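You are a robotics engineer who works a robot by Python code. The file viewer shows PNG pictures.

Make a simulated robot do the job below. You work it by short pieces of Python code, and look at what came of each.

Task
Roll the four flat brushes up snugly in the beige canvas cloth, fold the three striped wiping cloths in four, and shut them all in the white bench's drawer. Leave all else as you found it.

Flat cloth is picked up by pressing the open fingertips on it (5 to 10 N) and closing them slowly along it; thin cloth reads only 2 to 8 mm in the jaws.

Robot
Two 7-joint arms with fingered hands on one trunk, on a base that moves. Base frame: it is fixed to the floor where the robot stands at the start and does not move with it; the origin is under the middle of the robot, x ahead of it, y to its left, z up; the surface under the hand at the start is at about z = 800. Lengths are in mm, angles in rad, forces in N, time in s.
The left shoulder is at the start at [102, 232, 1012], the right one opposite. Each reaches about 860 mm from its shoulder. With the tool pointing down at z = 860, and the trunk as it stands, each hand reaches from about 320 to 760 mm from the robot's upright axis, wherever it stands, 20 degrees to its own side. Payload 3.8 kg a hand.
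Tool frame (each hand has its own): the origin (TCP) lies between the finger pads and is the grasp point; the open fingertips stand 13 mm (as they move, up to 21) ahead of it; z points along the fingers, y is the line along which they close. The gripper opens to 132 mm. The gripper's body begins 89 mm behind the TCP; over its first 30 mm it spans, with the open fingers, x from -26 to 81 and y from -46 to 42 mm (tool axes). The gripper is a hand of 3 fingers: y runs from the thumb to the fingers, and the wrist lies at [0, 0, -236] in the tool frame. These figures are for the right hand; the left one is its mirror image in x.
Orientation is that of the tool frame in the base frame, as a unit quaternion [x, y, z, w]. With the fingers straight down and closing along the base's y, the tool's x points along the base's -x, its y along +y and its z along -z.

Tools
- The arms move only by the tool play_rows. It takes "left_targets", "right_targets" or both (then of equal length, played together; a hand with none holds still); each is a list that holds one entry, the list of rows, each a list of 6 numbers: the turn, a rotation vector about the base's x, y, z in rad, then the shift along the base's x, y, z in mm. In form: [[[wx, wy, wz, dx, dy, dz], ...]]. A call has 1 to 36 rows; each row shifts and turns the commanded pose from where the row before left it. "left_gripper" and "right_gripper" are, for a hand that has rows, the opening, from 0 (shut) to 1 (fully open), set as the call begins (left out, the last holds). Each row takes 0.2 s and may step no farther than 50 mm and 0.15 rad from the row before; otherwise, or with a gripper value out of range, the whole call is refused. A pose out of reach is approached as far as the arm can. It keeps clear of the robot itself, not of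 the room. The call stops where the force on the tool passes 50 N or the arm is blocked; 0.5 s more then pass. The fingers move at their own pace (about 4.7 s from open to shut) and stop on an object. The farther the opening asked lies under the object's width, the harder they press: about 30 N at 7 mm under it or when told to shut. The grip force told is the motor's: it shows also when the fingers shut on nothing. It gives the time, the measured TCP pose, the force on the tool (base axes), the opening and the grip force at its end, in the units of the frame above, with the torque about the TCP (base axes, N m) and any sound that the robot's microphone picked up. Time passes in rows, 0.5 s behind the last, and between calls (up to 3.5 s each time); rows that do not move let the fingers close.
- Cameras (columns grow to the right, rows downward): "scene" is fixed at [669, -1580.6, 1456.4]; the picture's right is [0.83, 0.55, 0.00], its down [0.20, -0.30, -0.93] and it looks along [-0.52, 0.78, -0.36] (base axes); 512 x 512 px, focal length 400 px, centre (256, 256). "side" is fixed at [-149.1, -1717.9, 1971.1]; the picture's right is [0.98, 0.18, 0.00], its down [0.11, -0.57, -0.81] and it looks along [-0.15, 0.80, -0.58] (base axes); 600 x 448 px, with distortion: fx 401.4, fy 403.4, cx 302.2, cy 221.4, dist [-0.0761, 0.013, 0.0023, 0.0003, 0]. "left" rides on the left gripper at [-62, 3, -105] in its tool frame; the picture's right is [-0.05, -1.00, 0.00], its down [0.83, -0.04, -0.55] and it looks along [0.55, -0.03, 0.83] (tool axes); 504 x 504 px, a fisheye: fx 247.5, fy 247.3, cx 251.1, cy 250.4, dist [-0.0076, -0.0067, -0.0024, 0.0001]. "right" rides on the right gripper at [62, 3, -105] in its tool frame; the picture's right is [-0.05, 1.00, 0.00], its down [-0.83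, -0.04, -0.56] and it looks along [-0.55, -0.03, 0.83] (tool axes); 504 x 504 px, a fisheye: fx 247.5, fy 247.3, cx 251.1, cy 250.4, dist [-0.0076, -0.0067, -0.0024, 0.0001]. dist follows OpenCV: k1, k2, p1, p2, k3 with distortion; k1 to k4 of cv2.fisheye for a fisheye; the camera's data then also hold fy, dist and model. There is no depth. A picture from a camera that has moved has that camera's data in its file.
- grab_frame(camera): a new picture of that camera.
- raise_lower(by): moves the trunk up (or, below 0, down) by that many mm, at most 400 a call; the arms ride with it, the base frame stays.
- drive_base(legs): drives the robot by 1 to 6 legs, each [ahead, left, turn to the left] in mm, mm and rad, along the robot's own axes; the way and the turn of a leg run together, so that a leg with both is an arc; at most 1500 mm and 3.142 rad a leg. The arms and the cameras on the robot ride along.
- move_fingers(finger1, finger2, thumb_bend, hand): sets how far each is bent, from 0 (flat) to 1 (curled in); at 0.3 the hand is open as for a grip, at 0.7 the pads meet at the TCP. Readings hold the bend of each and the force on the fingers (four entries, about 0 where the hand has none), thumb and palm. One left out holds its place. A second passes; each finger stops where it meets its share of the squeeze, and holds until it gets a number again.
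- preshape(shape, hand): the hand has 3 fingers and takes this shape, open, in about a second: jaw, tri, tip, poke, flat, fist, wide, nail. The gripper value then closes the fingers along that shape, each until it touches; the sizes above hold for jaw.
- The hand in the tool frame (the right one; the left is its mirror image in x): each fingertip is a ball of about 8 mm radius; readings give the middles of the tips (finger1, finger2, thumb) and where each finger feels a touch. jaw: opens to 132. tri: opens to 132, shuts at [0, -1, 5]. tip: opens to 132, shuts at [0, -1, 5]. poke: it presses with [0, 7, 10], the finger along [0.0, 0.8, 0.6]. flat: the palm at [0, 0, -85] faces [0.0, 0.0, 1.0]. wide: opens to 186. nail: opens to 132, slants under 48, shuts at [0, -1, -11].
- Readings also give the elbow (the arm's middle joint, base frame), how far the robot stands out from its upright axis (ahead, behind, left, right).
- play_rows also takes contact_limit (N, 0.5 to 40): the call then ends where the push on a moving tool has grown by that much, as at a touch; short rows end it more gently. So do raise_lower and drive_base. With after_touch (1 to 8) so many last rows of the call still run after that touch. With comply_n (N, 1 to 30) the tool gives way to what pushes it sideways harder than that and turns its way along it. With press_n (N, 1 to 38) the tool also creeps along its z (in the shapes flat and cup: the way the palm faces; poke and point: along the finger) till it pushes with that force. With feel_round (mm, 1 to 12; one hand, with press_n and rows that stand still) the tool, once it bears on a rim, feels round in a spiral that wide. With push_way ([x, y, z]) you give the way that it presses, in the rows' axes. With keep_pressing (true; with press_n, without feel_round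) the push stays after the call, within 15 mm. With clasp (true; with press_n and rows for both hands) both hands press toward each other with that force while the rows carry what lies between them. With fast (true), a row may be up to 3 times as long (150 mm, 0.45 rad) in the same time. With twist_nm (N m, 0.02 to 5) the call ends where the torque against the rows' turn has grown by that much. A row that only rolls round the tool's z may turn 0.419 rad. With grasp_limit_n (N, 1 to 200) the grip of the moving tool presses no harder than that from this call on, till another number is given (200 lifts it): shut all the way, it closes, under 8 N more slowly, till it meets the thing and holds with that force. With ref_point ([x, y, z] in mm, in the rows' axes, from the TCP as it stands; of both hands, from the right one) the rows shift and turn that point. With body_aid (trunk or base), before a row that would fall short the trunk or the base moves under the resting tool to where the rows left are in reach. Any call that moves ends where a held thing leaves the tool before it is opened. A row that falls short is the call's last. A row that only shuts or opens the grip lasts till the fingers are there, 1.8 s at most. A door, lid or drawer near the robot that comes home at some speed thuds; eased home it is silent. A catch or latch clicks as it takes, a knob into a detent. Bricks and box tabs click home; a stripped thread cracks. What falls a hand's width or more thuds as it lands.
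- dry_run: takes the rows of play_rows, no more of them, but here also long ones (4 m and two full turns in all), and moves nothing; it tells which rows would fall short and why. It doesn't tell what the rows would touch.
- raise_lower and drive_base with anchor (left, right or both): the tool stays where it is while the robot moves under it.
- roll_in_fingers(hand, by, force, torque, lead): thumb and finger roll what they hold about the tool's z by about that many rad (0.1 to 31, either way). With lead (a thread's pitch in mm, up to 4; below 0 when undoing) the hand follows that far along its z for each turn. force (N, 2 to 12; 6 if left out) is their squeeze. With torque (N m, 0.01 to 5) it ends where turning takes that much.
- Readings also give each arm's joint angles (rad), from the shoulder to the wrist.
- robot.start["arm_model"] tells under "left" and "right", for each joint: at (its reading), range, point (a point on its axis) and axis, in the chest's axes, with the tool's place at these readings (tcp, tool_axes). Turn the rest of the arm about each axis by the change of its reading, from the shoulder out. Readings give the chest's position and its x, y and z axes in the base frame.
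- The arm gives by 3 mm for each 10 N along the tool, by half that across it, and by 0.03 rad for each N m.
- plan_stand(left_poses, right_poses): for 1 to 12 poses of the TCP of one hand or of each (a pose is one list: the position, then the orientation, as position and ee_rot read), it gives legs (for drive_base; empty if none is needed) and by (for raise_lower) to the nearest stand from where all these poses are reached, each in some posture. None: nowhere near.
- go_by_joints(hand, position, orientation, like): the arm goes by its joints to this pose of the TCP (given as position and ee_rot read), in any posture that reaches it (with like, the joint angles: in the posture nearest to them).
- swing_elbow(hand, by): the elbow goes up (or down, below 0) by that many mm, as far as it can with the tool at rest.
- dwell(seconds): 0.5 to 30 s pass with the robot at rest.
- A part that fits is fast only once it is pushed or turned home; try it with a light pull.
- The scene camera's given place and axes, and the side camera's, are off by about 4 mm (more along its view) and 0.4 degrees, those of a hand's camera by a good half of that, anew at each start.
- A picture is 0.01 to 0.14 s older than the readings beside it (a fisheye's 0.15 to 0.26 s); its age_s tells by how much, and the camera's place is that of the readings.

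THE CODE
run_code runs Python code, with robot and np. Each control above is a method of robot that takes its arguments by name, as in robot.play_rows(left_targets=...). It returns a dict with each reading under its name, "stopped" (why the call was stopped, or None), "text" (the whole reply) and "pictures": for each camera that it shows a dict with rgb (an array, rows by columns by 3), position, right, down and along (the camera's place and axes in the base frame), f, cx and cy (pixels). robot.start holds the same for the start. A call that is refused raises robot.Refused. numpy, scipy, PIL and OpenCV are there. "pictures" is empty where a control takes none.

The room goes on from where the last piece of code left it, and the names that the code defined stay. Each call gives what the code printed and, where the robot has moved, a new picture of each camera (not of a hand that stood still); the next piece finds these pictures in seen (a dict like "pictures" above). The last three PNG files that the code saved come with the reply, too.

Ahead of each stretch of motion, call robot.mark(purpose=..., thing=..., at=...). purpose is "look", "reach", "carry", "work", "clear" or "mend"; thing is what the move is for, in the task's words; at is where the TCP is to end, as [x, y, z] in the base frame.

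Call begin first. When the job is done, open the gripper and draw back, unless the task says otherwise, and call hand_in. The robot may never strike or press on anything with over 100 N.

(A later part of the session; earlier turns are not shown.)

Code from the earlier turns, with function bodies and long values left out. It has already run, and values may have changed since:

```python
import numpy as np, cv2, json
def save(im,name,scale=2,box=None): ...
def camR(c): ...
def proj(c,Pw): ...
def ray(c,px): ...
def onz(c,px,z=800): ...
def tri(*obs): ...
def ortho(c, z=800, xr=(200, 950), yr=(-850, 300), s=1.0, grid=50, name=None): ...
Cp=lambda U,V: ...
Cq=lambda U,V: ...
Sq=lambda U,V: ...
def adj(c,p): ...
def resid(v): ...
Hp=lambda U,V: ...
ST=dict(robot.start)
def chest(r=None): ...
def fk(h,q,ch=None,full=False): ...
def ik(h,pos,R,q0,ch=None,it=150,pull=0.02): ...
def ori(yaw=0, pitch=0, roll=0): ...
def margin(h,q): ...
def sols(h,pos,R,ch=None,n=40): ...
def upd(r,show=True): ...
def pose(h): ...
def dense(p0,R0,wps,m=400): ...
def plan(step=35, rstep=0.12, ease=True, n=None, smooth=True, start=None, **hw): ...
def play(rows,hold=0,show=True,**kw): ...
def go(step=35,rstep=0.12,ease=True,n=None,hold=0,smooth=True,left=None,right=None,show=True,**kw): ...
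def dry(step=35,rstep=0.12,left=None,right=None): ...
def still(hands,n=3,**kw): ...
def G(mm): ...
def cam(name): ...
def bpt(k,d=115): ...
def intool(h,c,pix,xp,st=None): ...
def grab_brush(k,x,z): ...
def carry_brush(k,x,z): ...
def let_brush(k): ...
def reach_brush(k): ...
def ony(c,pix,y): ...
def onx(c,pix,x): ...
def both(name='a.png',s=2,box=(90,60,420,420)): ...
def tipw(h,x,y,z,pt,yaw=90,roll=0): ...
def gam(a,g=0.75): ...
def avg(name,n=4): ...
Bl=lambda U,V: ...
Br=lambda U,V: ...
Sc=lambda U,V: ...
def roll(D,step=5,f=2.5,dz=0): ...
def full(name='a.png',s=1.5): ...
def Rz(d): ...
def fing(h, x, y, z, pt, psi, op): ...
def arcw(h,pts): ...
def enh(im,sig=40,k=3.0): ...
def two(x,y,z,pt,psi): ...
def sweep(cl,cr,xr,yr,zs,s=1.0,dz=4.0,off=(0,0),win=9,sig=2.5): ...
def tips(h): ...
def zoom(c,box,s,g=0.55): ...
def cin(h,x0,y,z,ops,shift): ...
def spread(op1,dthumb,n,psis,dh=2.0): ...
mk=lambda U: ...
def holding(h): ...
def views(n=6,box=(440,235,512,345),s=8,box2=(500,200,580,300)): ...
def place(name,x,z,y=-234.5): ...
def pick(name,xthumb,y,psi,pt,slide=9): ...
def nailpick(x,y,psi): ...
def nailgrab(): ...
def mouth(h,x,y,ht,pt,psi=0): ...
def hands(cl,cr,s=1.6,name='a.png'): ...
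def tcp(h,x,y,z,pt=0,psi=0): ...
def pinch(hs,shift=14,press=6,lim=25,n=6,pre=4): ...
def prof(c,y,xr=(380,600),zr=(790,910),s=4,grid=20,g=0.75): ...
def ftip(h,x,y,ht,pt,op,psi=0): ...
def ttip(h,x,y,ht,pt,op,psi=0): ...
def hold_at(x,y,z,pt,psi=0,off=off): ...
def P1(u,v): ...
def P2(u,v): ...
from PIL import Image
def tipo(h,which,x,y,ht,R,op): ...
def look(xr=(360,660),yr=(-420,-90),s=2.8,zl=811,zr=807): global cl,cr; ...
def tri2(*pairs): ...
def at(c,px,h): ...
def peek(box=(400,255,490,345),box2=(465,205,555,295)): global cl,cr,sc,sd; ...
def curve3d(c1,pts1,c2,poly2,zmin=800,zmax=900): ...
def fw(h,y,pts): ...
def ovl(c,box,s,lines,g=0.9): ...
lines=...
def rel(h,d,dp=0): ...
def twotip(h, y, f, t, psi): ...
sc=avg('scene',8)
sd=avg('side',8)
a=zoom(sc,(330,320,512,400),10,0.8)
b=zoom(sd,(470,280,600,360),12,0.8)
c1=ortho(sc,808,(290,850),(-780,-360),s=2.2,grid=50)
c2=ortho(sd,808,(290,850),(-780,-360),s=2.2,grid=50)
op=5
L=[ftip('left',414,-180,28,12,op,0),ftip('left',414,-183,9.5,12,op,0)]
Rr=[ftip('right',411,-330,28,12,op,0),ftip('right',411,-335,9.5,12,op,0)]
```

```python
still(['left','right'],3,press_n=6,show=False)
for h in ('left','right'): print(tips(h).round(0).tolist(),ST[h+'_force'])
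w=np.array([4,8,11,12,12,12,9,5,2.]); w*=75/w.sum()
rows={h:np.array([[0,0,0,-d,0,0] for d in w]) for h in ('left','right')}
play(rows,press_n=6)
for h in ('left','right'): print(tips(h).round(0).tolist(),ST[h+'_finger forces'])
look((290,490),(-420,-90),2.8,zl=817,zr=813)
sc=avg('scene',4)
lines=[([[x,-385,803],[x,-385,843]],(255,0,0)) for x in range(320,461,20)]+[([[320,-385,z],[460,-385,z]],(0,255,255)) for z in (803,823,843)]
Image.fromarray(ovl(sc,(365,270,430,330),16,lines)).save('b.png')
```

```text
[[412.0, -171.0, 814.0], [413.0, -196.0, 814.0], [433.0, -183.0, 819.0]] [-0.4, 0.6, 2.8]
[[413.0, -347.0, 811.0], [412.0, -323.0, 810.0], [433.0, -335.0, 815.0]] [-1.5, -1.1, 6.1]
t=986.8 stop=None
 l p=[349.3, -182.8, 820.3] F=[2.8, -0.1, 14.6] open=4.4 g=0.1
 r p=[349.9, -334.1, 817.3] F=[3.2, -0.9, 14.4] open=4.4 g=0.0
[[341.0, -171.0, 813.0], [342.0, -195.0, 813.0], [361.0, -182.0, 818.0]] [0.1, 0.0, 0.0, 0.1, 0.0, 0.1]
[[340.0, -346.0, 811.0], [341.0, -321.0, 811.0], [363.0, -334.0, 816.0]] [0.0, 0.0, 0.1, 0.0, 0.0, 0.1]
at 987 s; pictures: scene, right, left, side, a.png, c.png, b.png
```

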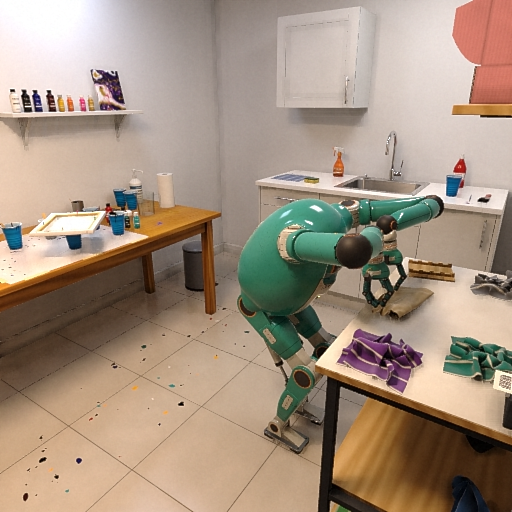

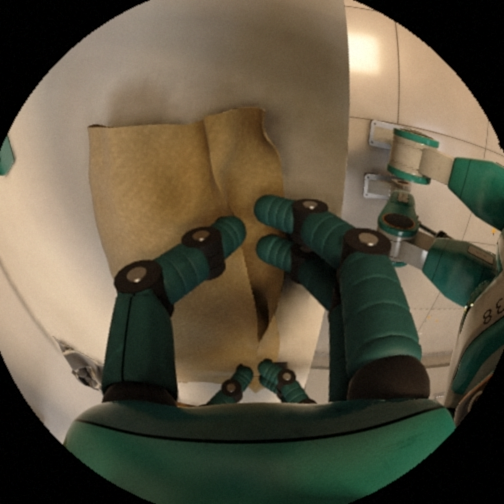

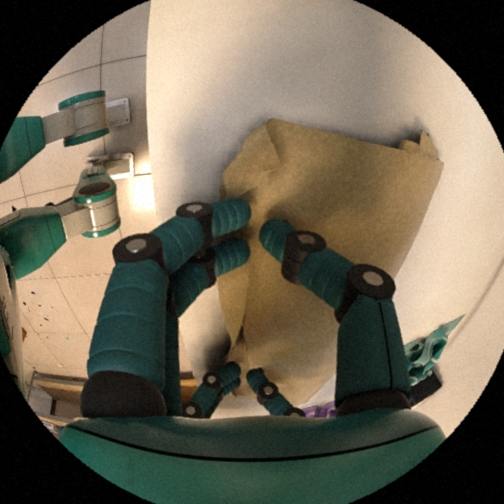

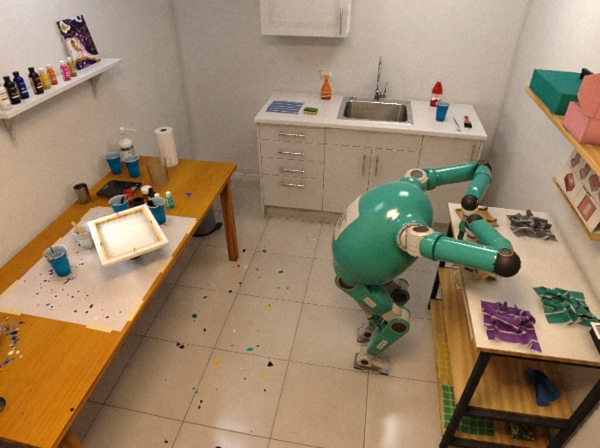

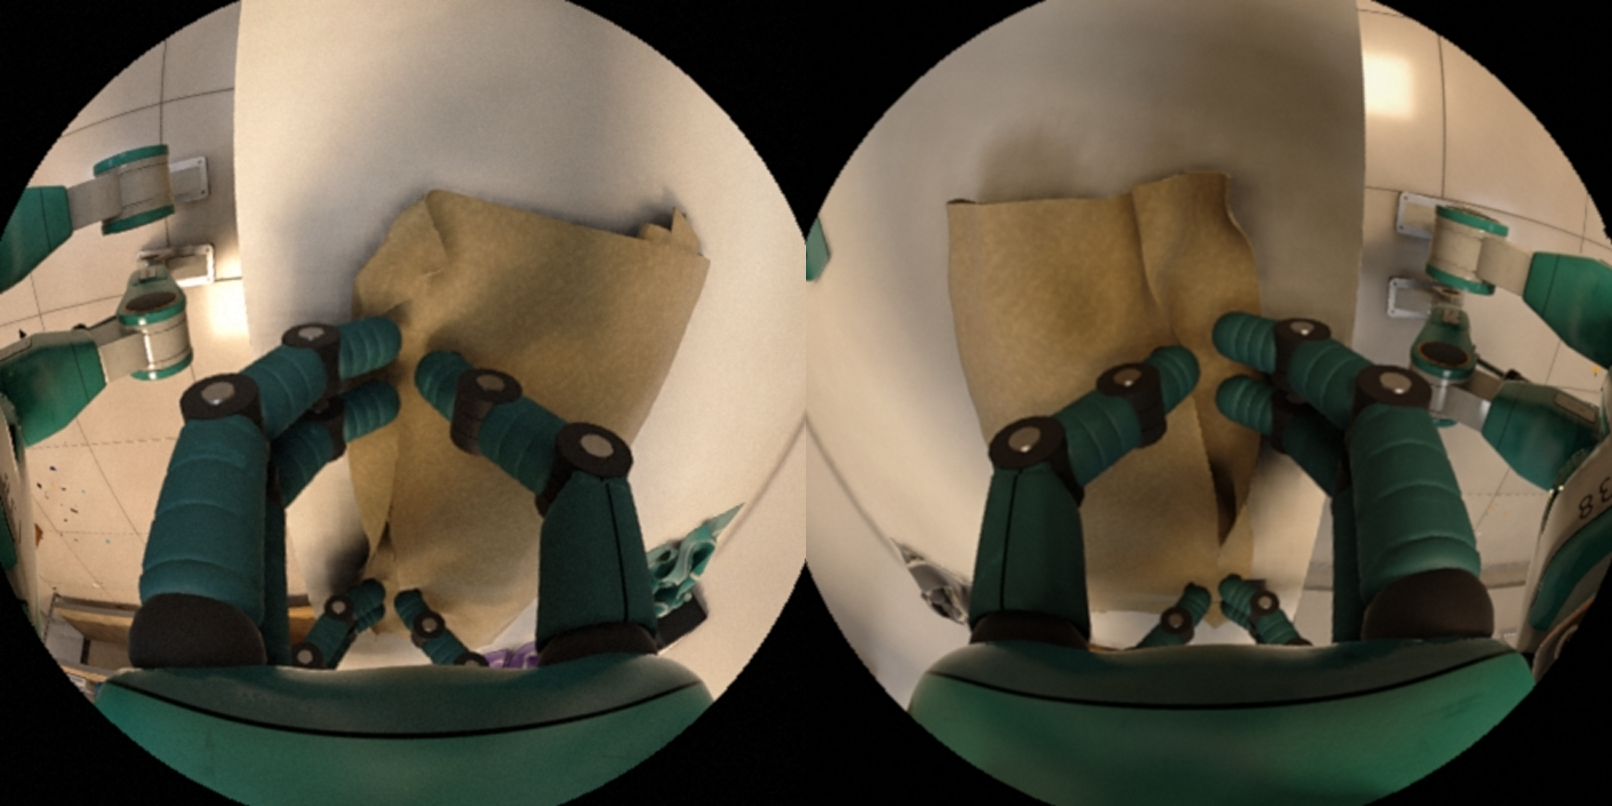

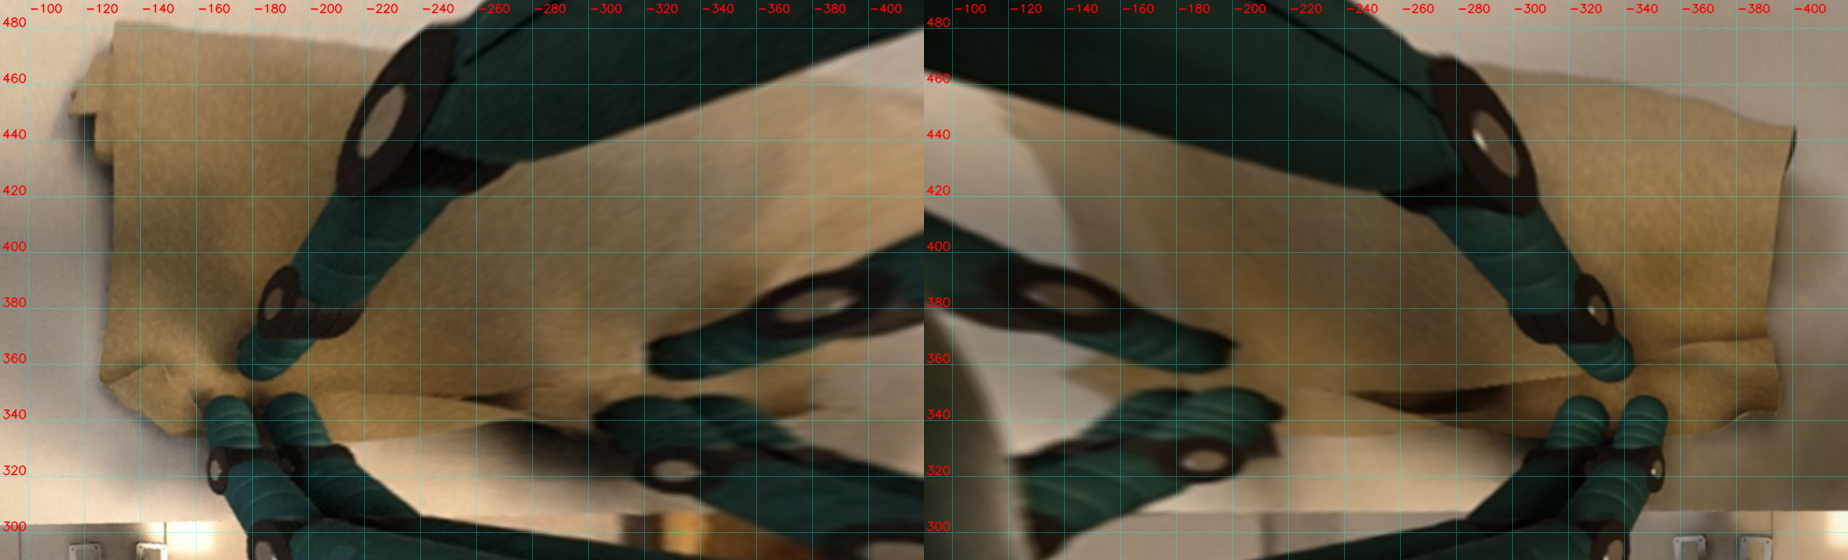

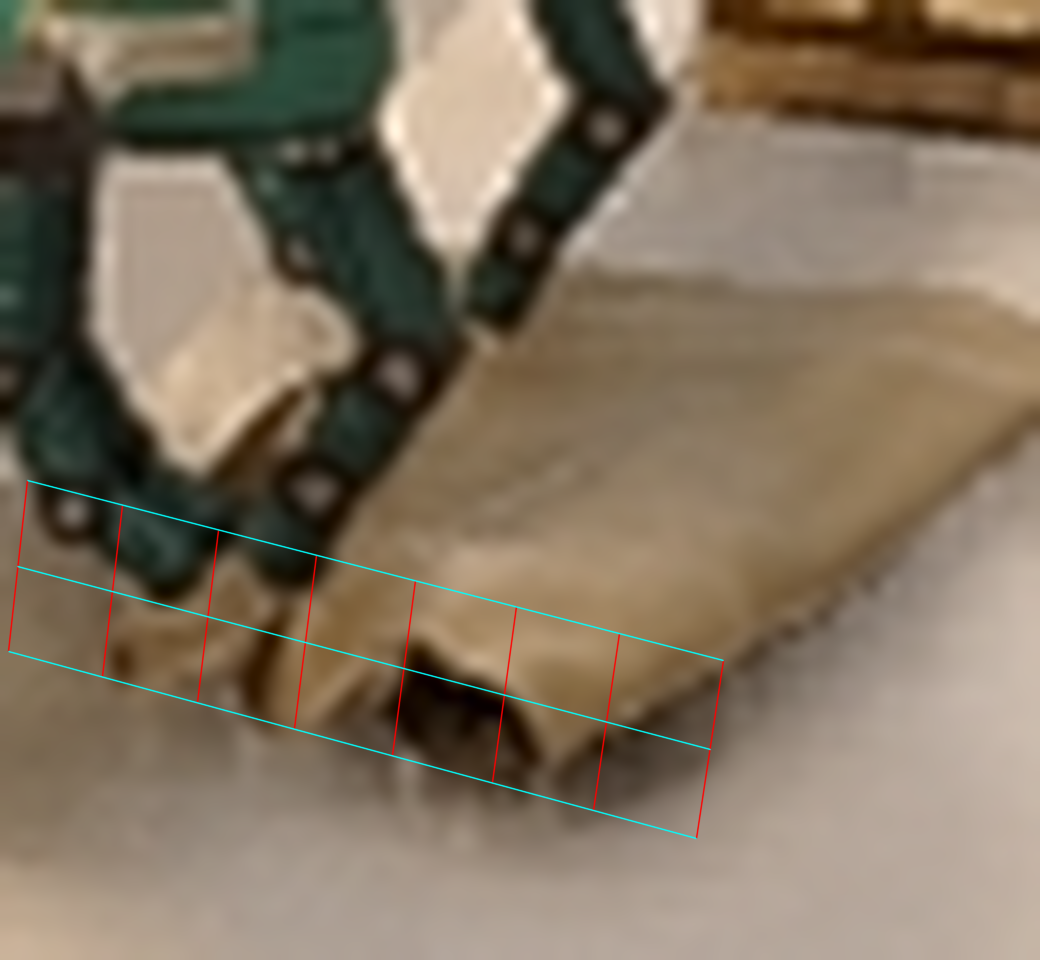

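```python
robot.mark(purpose='reach',thing='canvas roll (base of its tail)',at=[420,-298,860])
op=62
L=[ftip('left',344,-183,24,13,10,0),ftip('left',385,-182,42,18,35,0),ftip('left',408,-180,42,22,op,0)]
Rr=[ftip('right',342,-333,24,13,10,0),ftip('right',362,-312,42,18,35,0),ftip('right',380,-298,42,22,op,0)]
go(left=L,right=Rr,n=9,left_gripper=G(op),right_gripper=G(op),show=False)
r=robot.drive_base(legs=[[-135,-15,0]],anchor='both'); upd(r); print(r['text'][:900])
look((290,510),(-420,-90),2.8,zl=817,zr=813)
sc=avg('scene',4)
Image.fromarray(ovl(sc,(370,270,440,330),16,lines)).save('b.png')
```

```text
t=992.9 stop=None
 l p=[436.2, -182.0, 863.2] F=[0.1, -0.1, 0.7] open=61.9 g=0.1
 r p=[410.3, -300.5, 858.0] F=[-0.4, -0.7, -0.3] open=62.7 g=0.1
clock: 992.9
left_position: [436.2, -182.0, 863.2]
left_ee_rot: [-0.693, 0.697, -0.132, 0.131]
left_force: [0.1, -0.1, 0.7]
left_wrist_torque: [0.01, 0.07, 0.02]
left_opening: 61.9
left_grasp_force: 0.1
left_shape: jaw
left_bend: [0.51, 0.51, 0.52]
left_finger forces: [0.0, 0.0, 0.0, 0.0, 0.0, 0.0]
left_fingertips: [[-12.4, 38.9, 6.2], [11.5, 38.8, 5.2], [0.4, -40.0, 4.4]]
left_joint angles: [2.208, 0.908, -1.339, 1.735, -1.744, 1.499, 1.33]
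left_elbow: [249.9, 100.1, 1071.0]
right_position: [410.3, -300.5, 858.0]
right_ee_rot: [-0.694, 0.696, -0.132, 0.13]
right_force: [-0.4, -0.7, -0.3]
right_wrist_torque: [0.09, -0.1, 0.02]
right_opening: 62.7
right_grasp_force: 0.1
right_shape: jaw
right_bend: [0.51, 0.51, 0.51]
right_finger forces: [0.0, 0.1, 0.0, 0.0, 0.1, 0.1]
right_fingertips: [[12.4, 38.7, 4.9], [-12.9, 40.5, 5.8], [0.4, -40.0, 4.8]]
right_joint angles: [2.059, 0.92, -1.148, 1.8
at 993 s; pictures: scene, right, left, side, a.png, c.png, b.png
```

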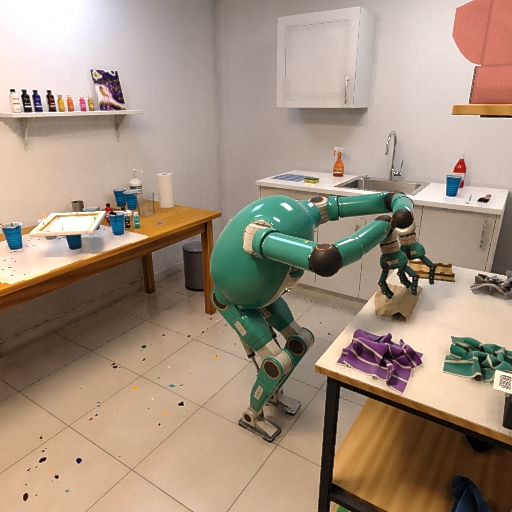

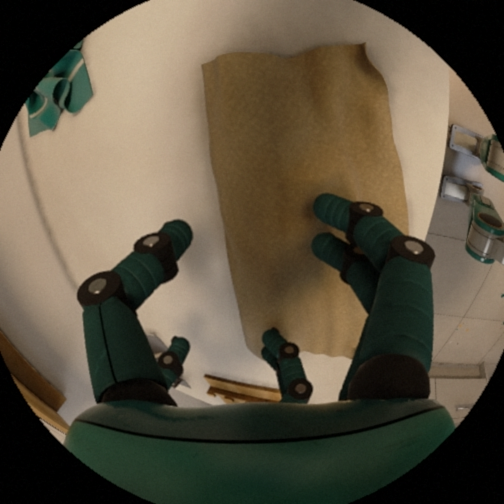

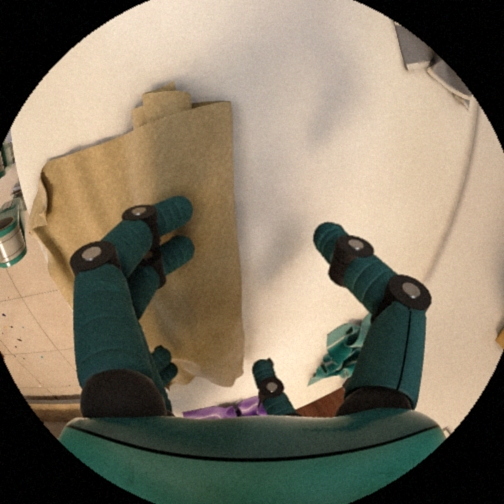

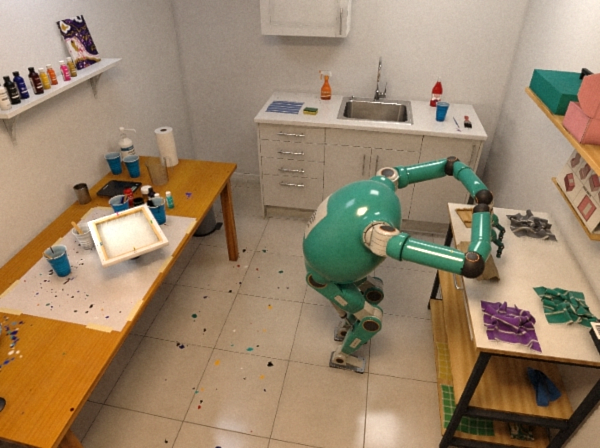

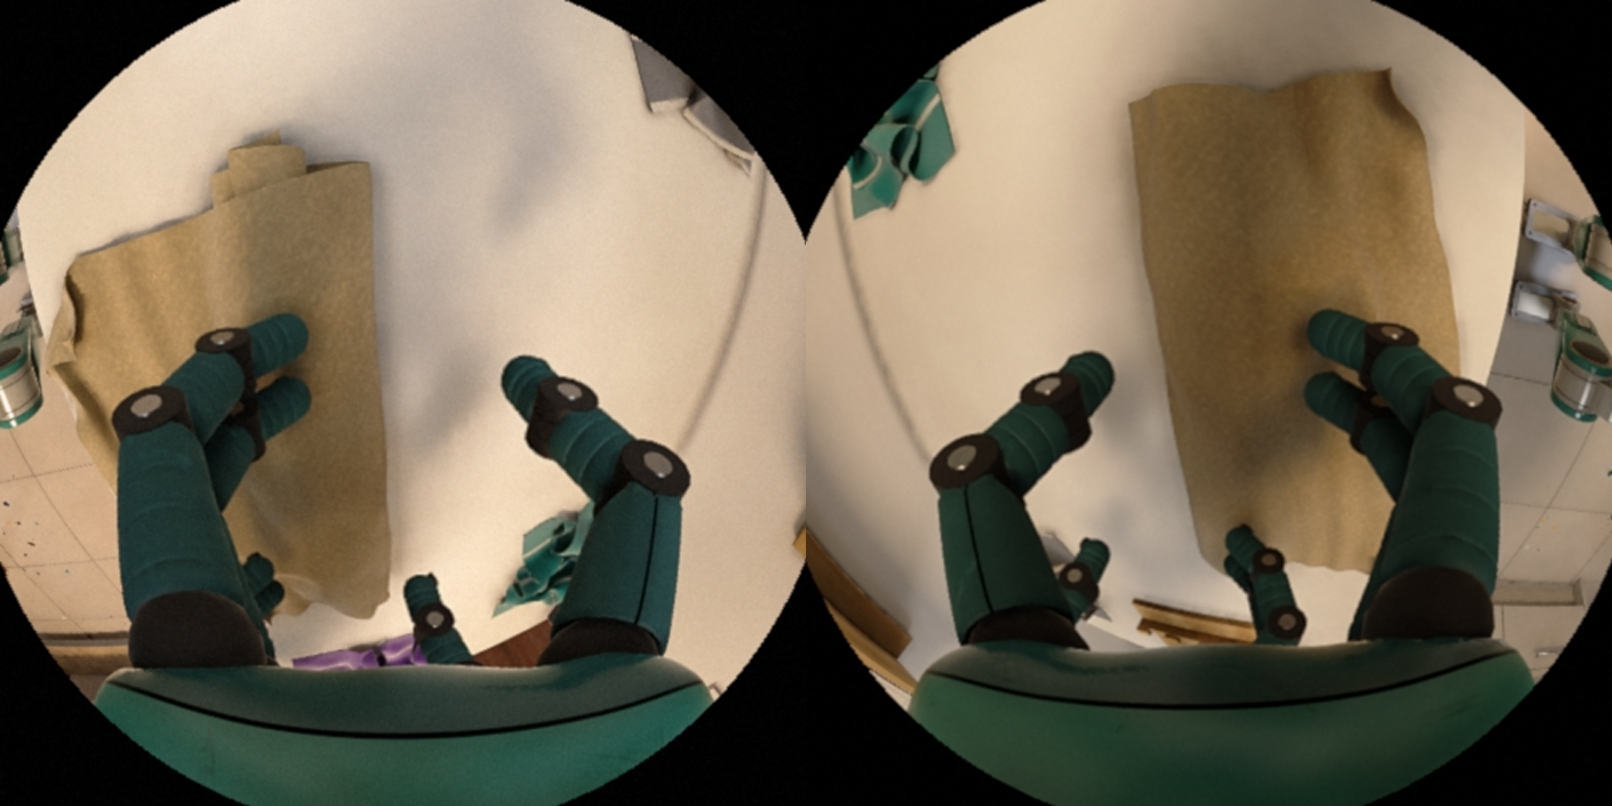

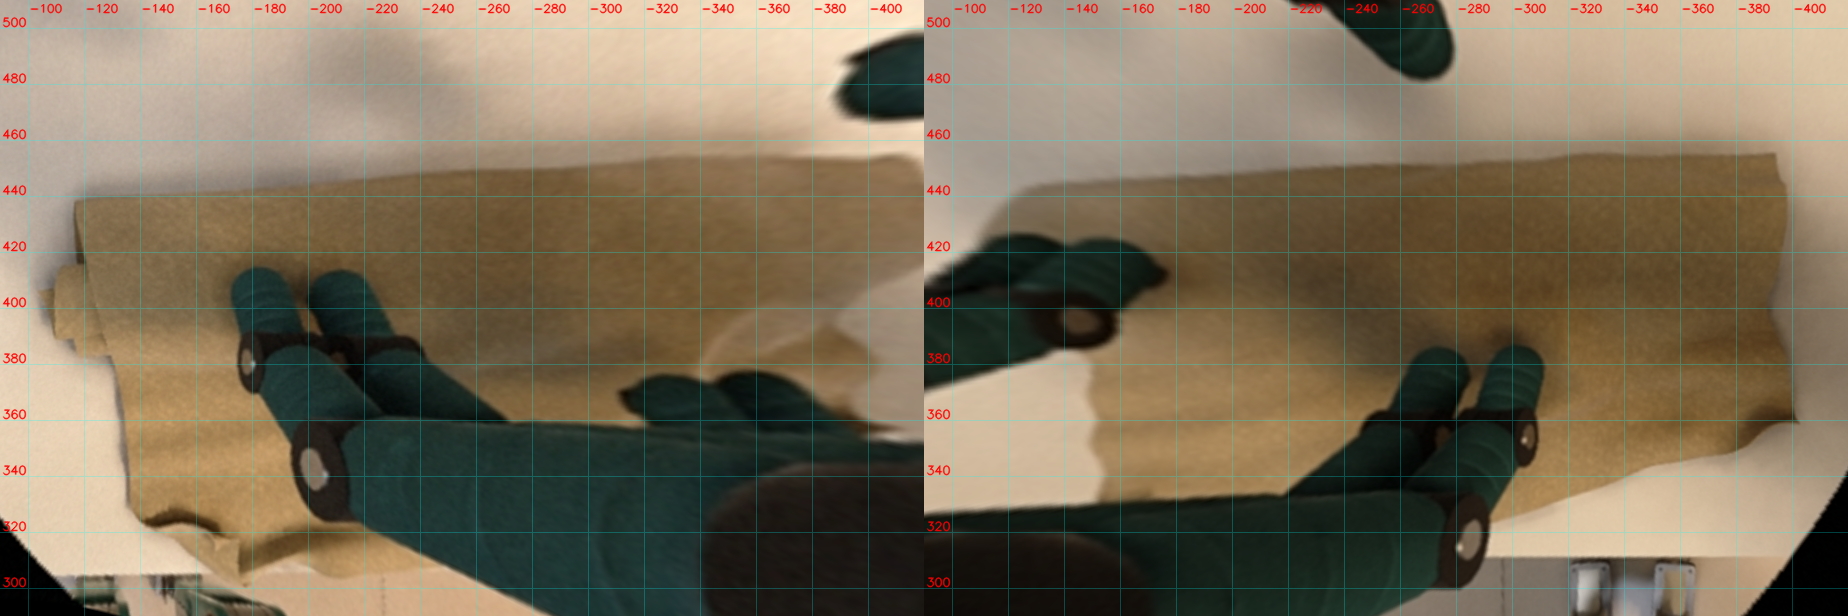

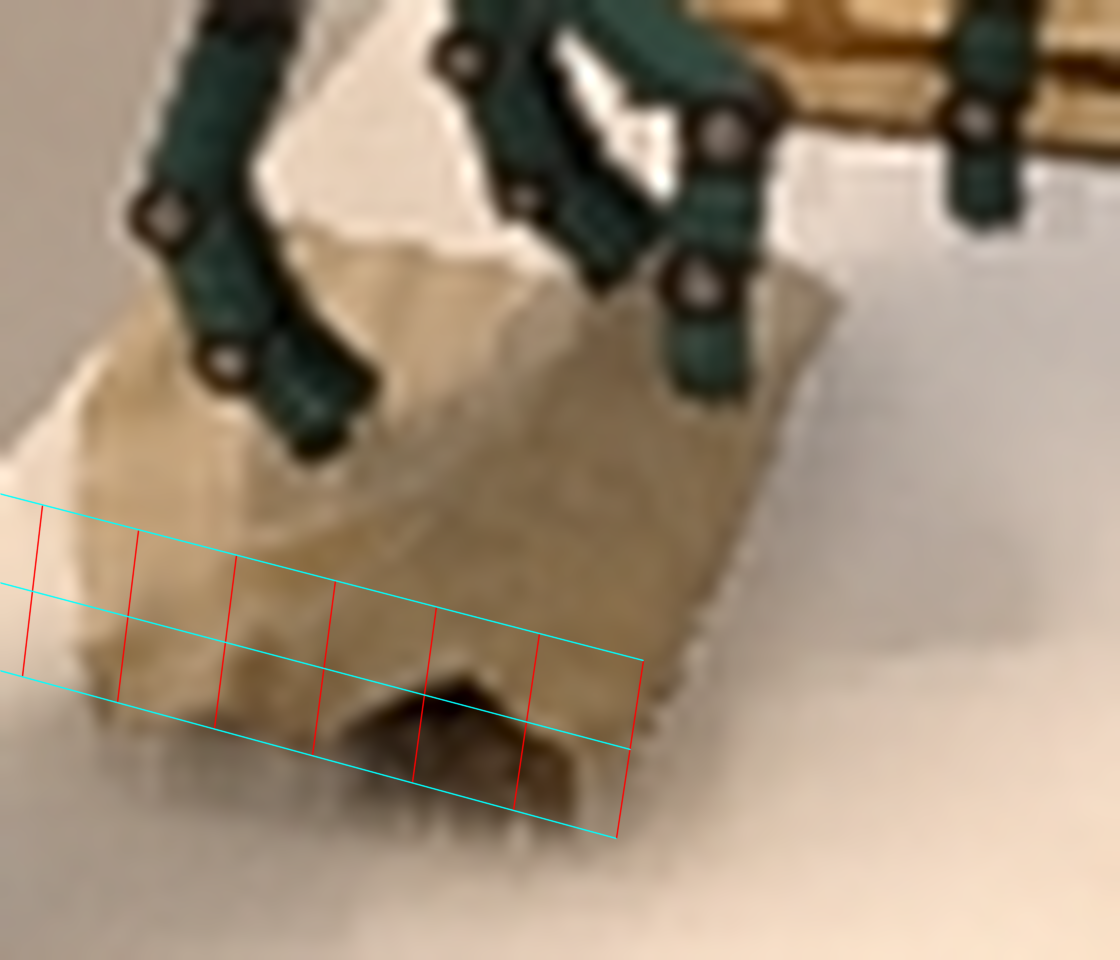

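```python
op=62
print(dry(left=[ftip('left',297,-180,-14,20,op,0),ftip('left',297,-180,-12,40,16,0),mouth('left',430,-180,90,20),mouth('left',370,-180,10,-25)],
          right=[ftip('right',297,-298,-14,20,op,0),ftip('right',297,-298,-12,40,16,0),mouth('right',430,-298,90,20),mouth('right',370,-298,10,-25)]))
robot.mark(purpose='work',thing='canvas roll (draw to the bench edge)',at=[345,-298,830])
L=[ftip('left',380,-180,32,22,op,0),ftip('left',374,-180,9.5,22,op,0)]
Rr=[ftip('right',385,-298,30,22,op,0),ftip('right',386,-298,9.5,22,op,0)]
go(left=L,right=Rr,n=6,show=False)
still(['left','right'],3,press_n=5)
for h in ('left','right'): print(tips(h).round(1).tolist(),ST[h+'_force'])
look((290,510),(-420,-90),2.8,zl=817,zr=813)
```

```text
20 rows: every row is in reach
left fingertips at the last pose, as now bent (base frame): [[332.0, -168.0, 832.0], [332.0, -192.0, 833.0], [404.0, -180.0, 800.0]]
right fingertips at the last pose, as now bent (base frame): [[335.0, -310.0, 829.0], [334.0, -286.0, 829.0], [407.0, -298.0, 797.0]]
None
t=995.6 stop=None
 l p=[406.1, -179.9, 834.0] F=[-0.9, 0.4, 4.4] open=61.0 g=0.0
 r p=[420.8, -298.0, 829.4] F=[-1.6, -1.0, 4.9] open=61.0 g=0.1
[[372.9, -168.7, 815.5], [372.0, -191.4, 814.8], [444.9, -180.3, 844.7]] [-0.9, 0.4, 4.4]
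[[387.4, -309.3, 810.3], [386.5, -285.8, 810.6], [459.7, -298.6, 839.7]] [-1.6, -1.0, 4.9]
at 996 s; pictures: scene, right, left, side, a.png, c.png
```

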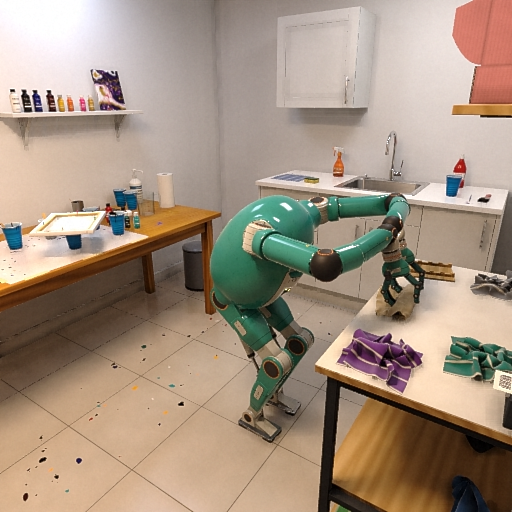

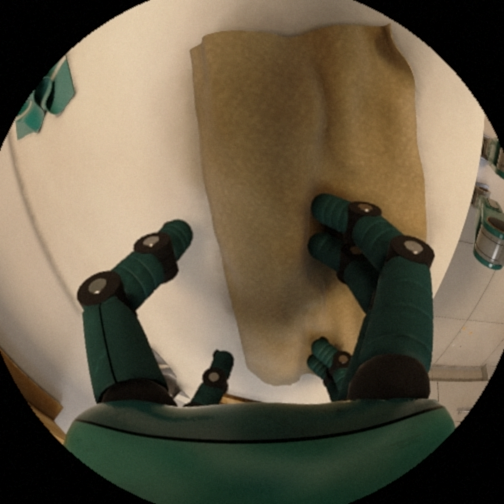

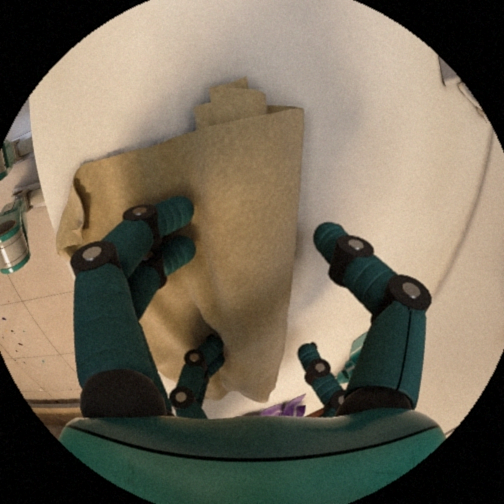

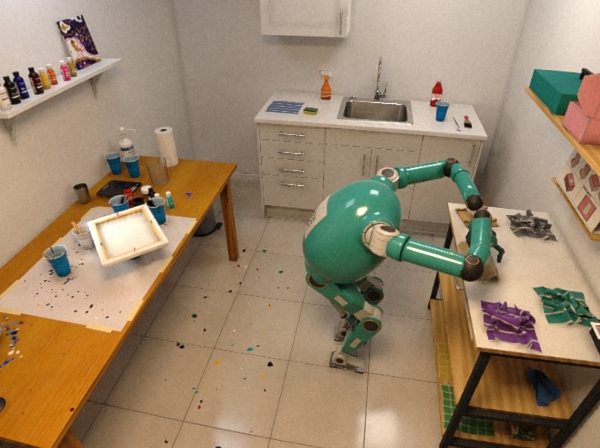

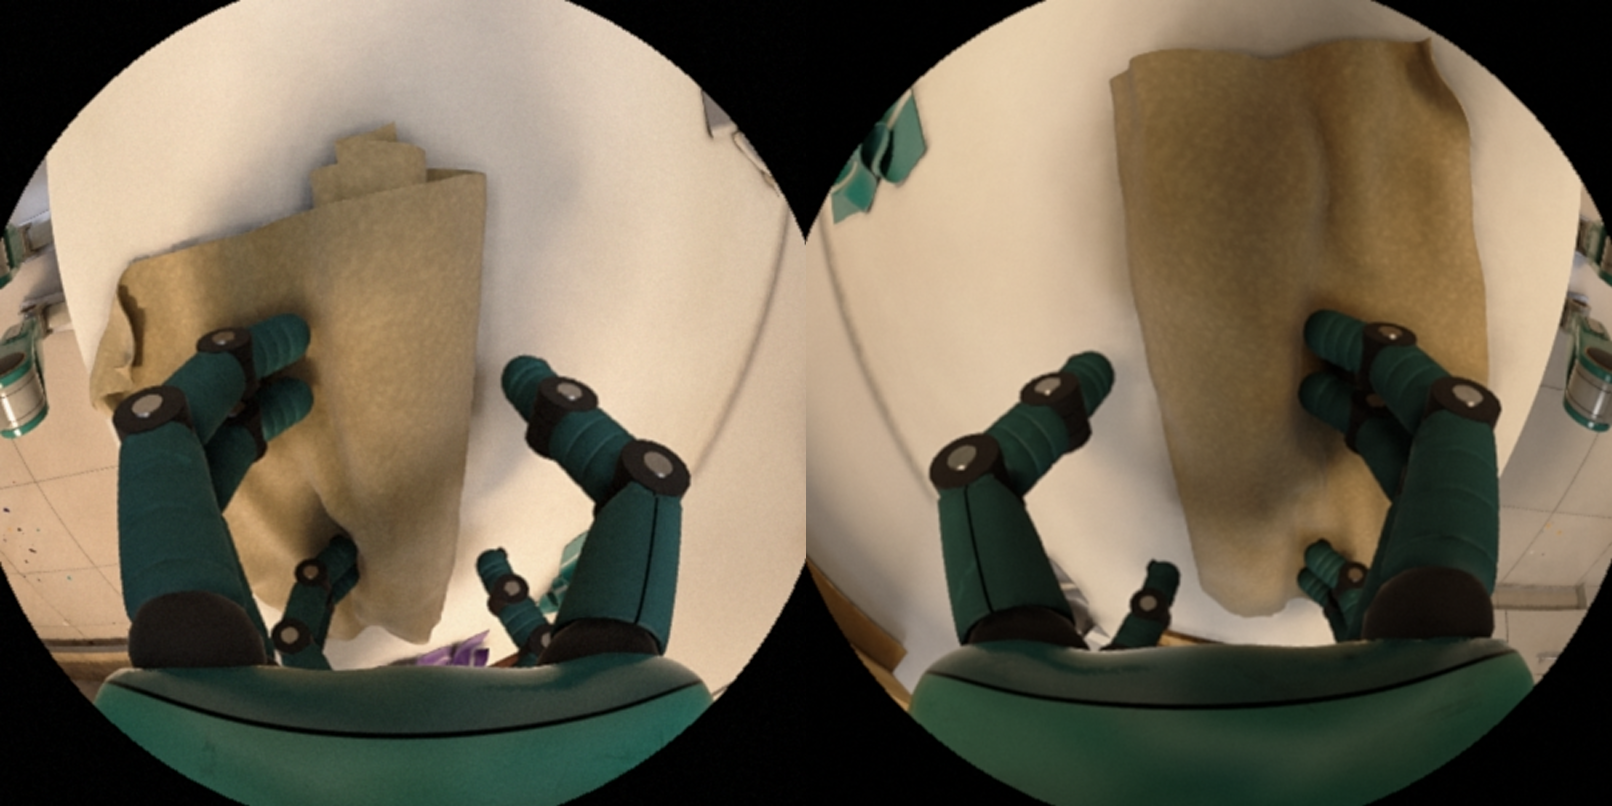

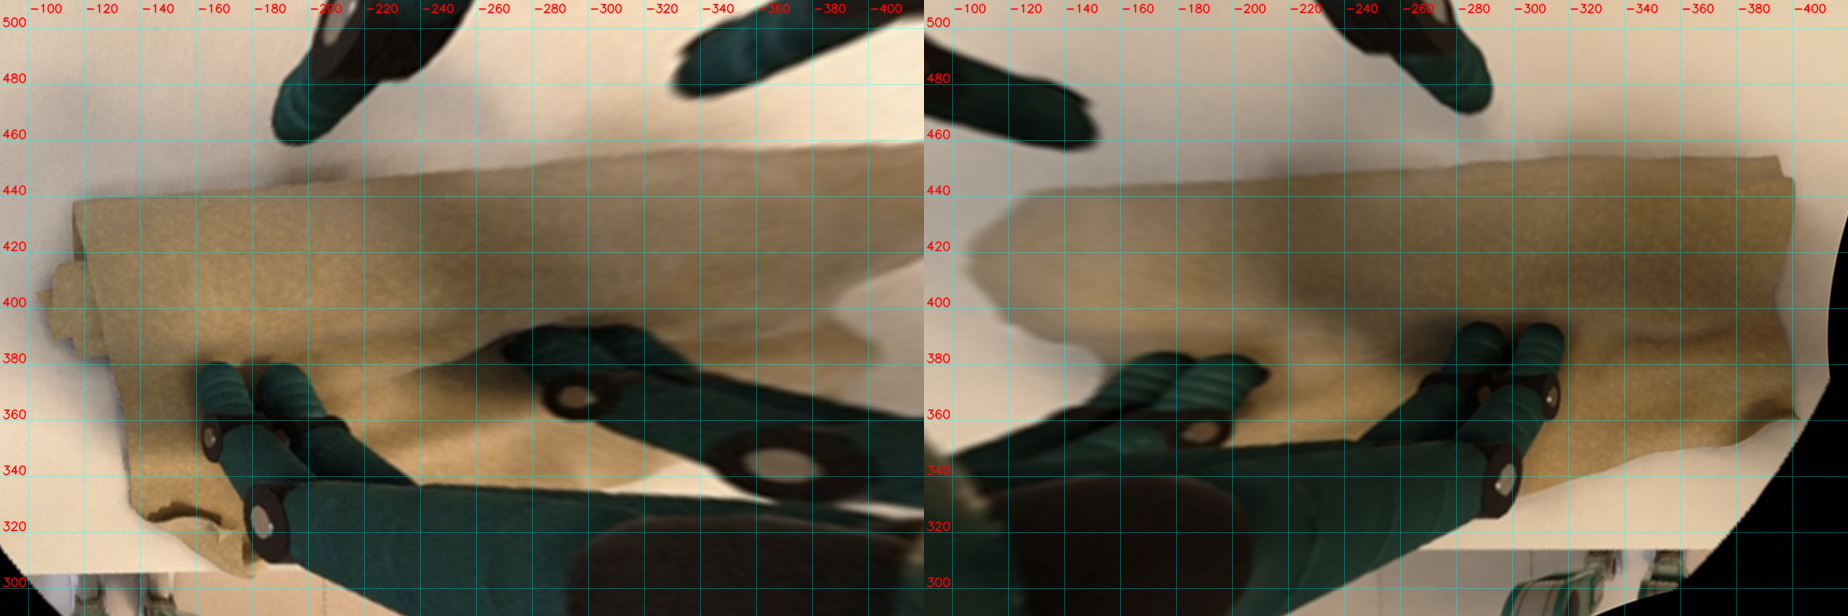

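```python
w=np.array([3,7,10,11,11,11,10,7,3.]); w/=w.sum()
rows={'left':np.array([[0,0,0,-65*d,0,-0.3*(i==0)] for i,d in enumerate(w)]),'right':np.array([[0,0,0,-74*d,0,-0.3*(i==0)] for i,d in enumerate(w)])}
play(rows)
for h in ('left','right'): print(tips(h).round(1).tolist(),ST[h+'_force'])
look((250,450),(-420,-90),2.8,zl=817,zr=813)
sc=avg('scene',4)
lines=[([[x,-385,803],[x,-385,843]],(255,0,0)) for x in range(300,401,20)]+[([[300,-385,z],[400,-385,z]],(0,255,255)) for z in (803,823,843)]
Image.fromarray(ovl(sc,(345,270,410,330),16,lines)).save('b.png')
```

```text
t=997.9 stop=None
 l p=[341.6, -179.0, 833.5] F=[0.7, 0.1, 3.1] open=62.1 g=0.1
 r p=[349.2, -298.1, 830.1] F=[1.9, -0.6, 8.0] open=61.4 g=0.3
[[306.4, -166.8, 813.8], [307.6, -190.6, 814.1], [380.3, -179.3, 844.4]] [0.7, 0.1, 3.1]
[[314.4, -309.7, 810.6], [316.6, -285.5, 810.4], [388.1, -298.7, 840.6]] [1.9, -0.6, 8.0]
at 999 s; pictures: scene, right, left, side, a.png, c.png, b.png
```

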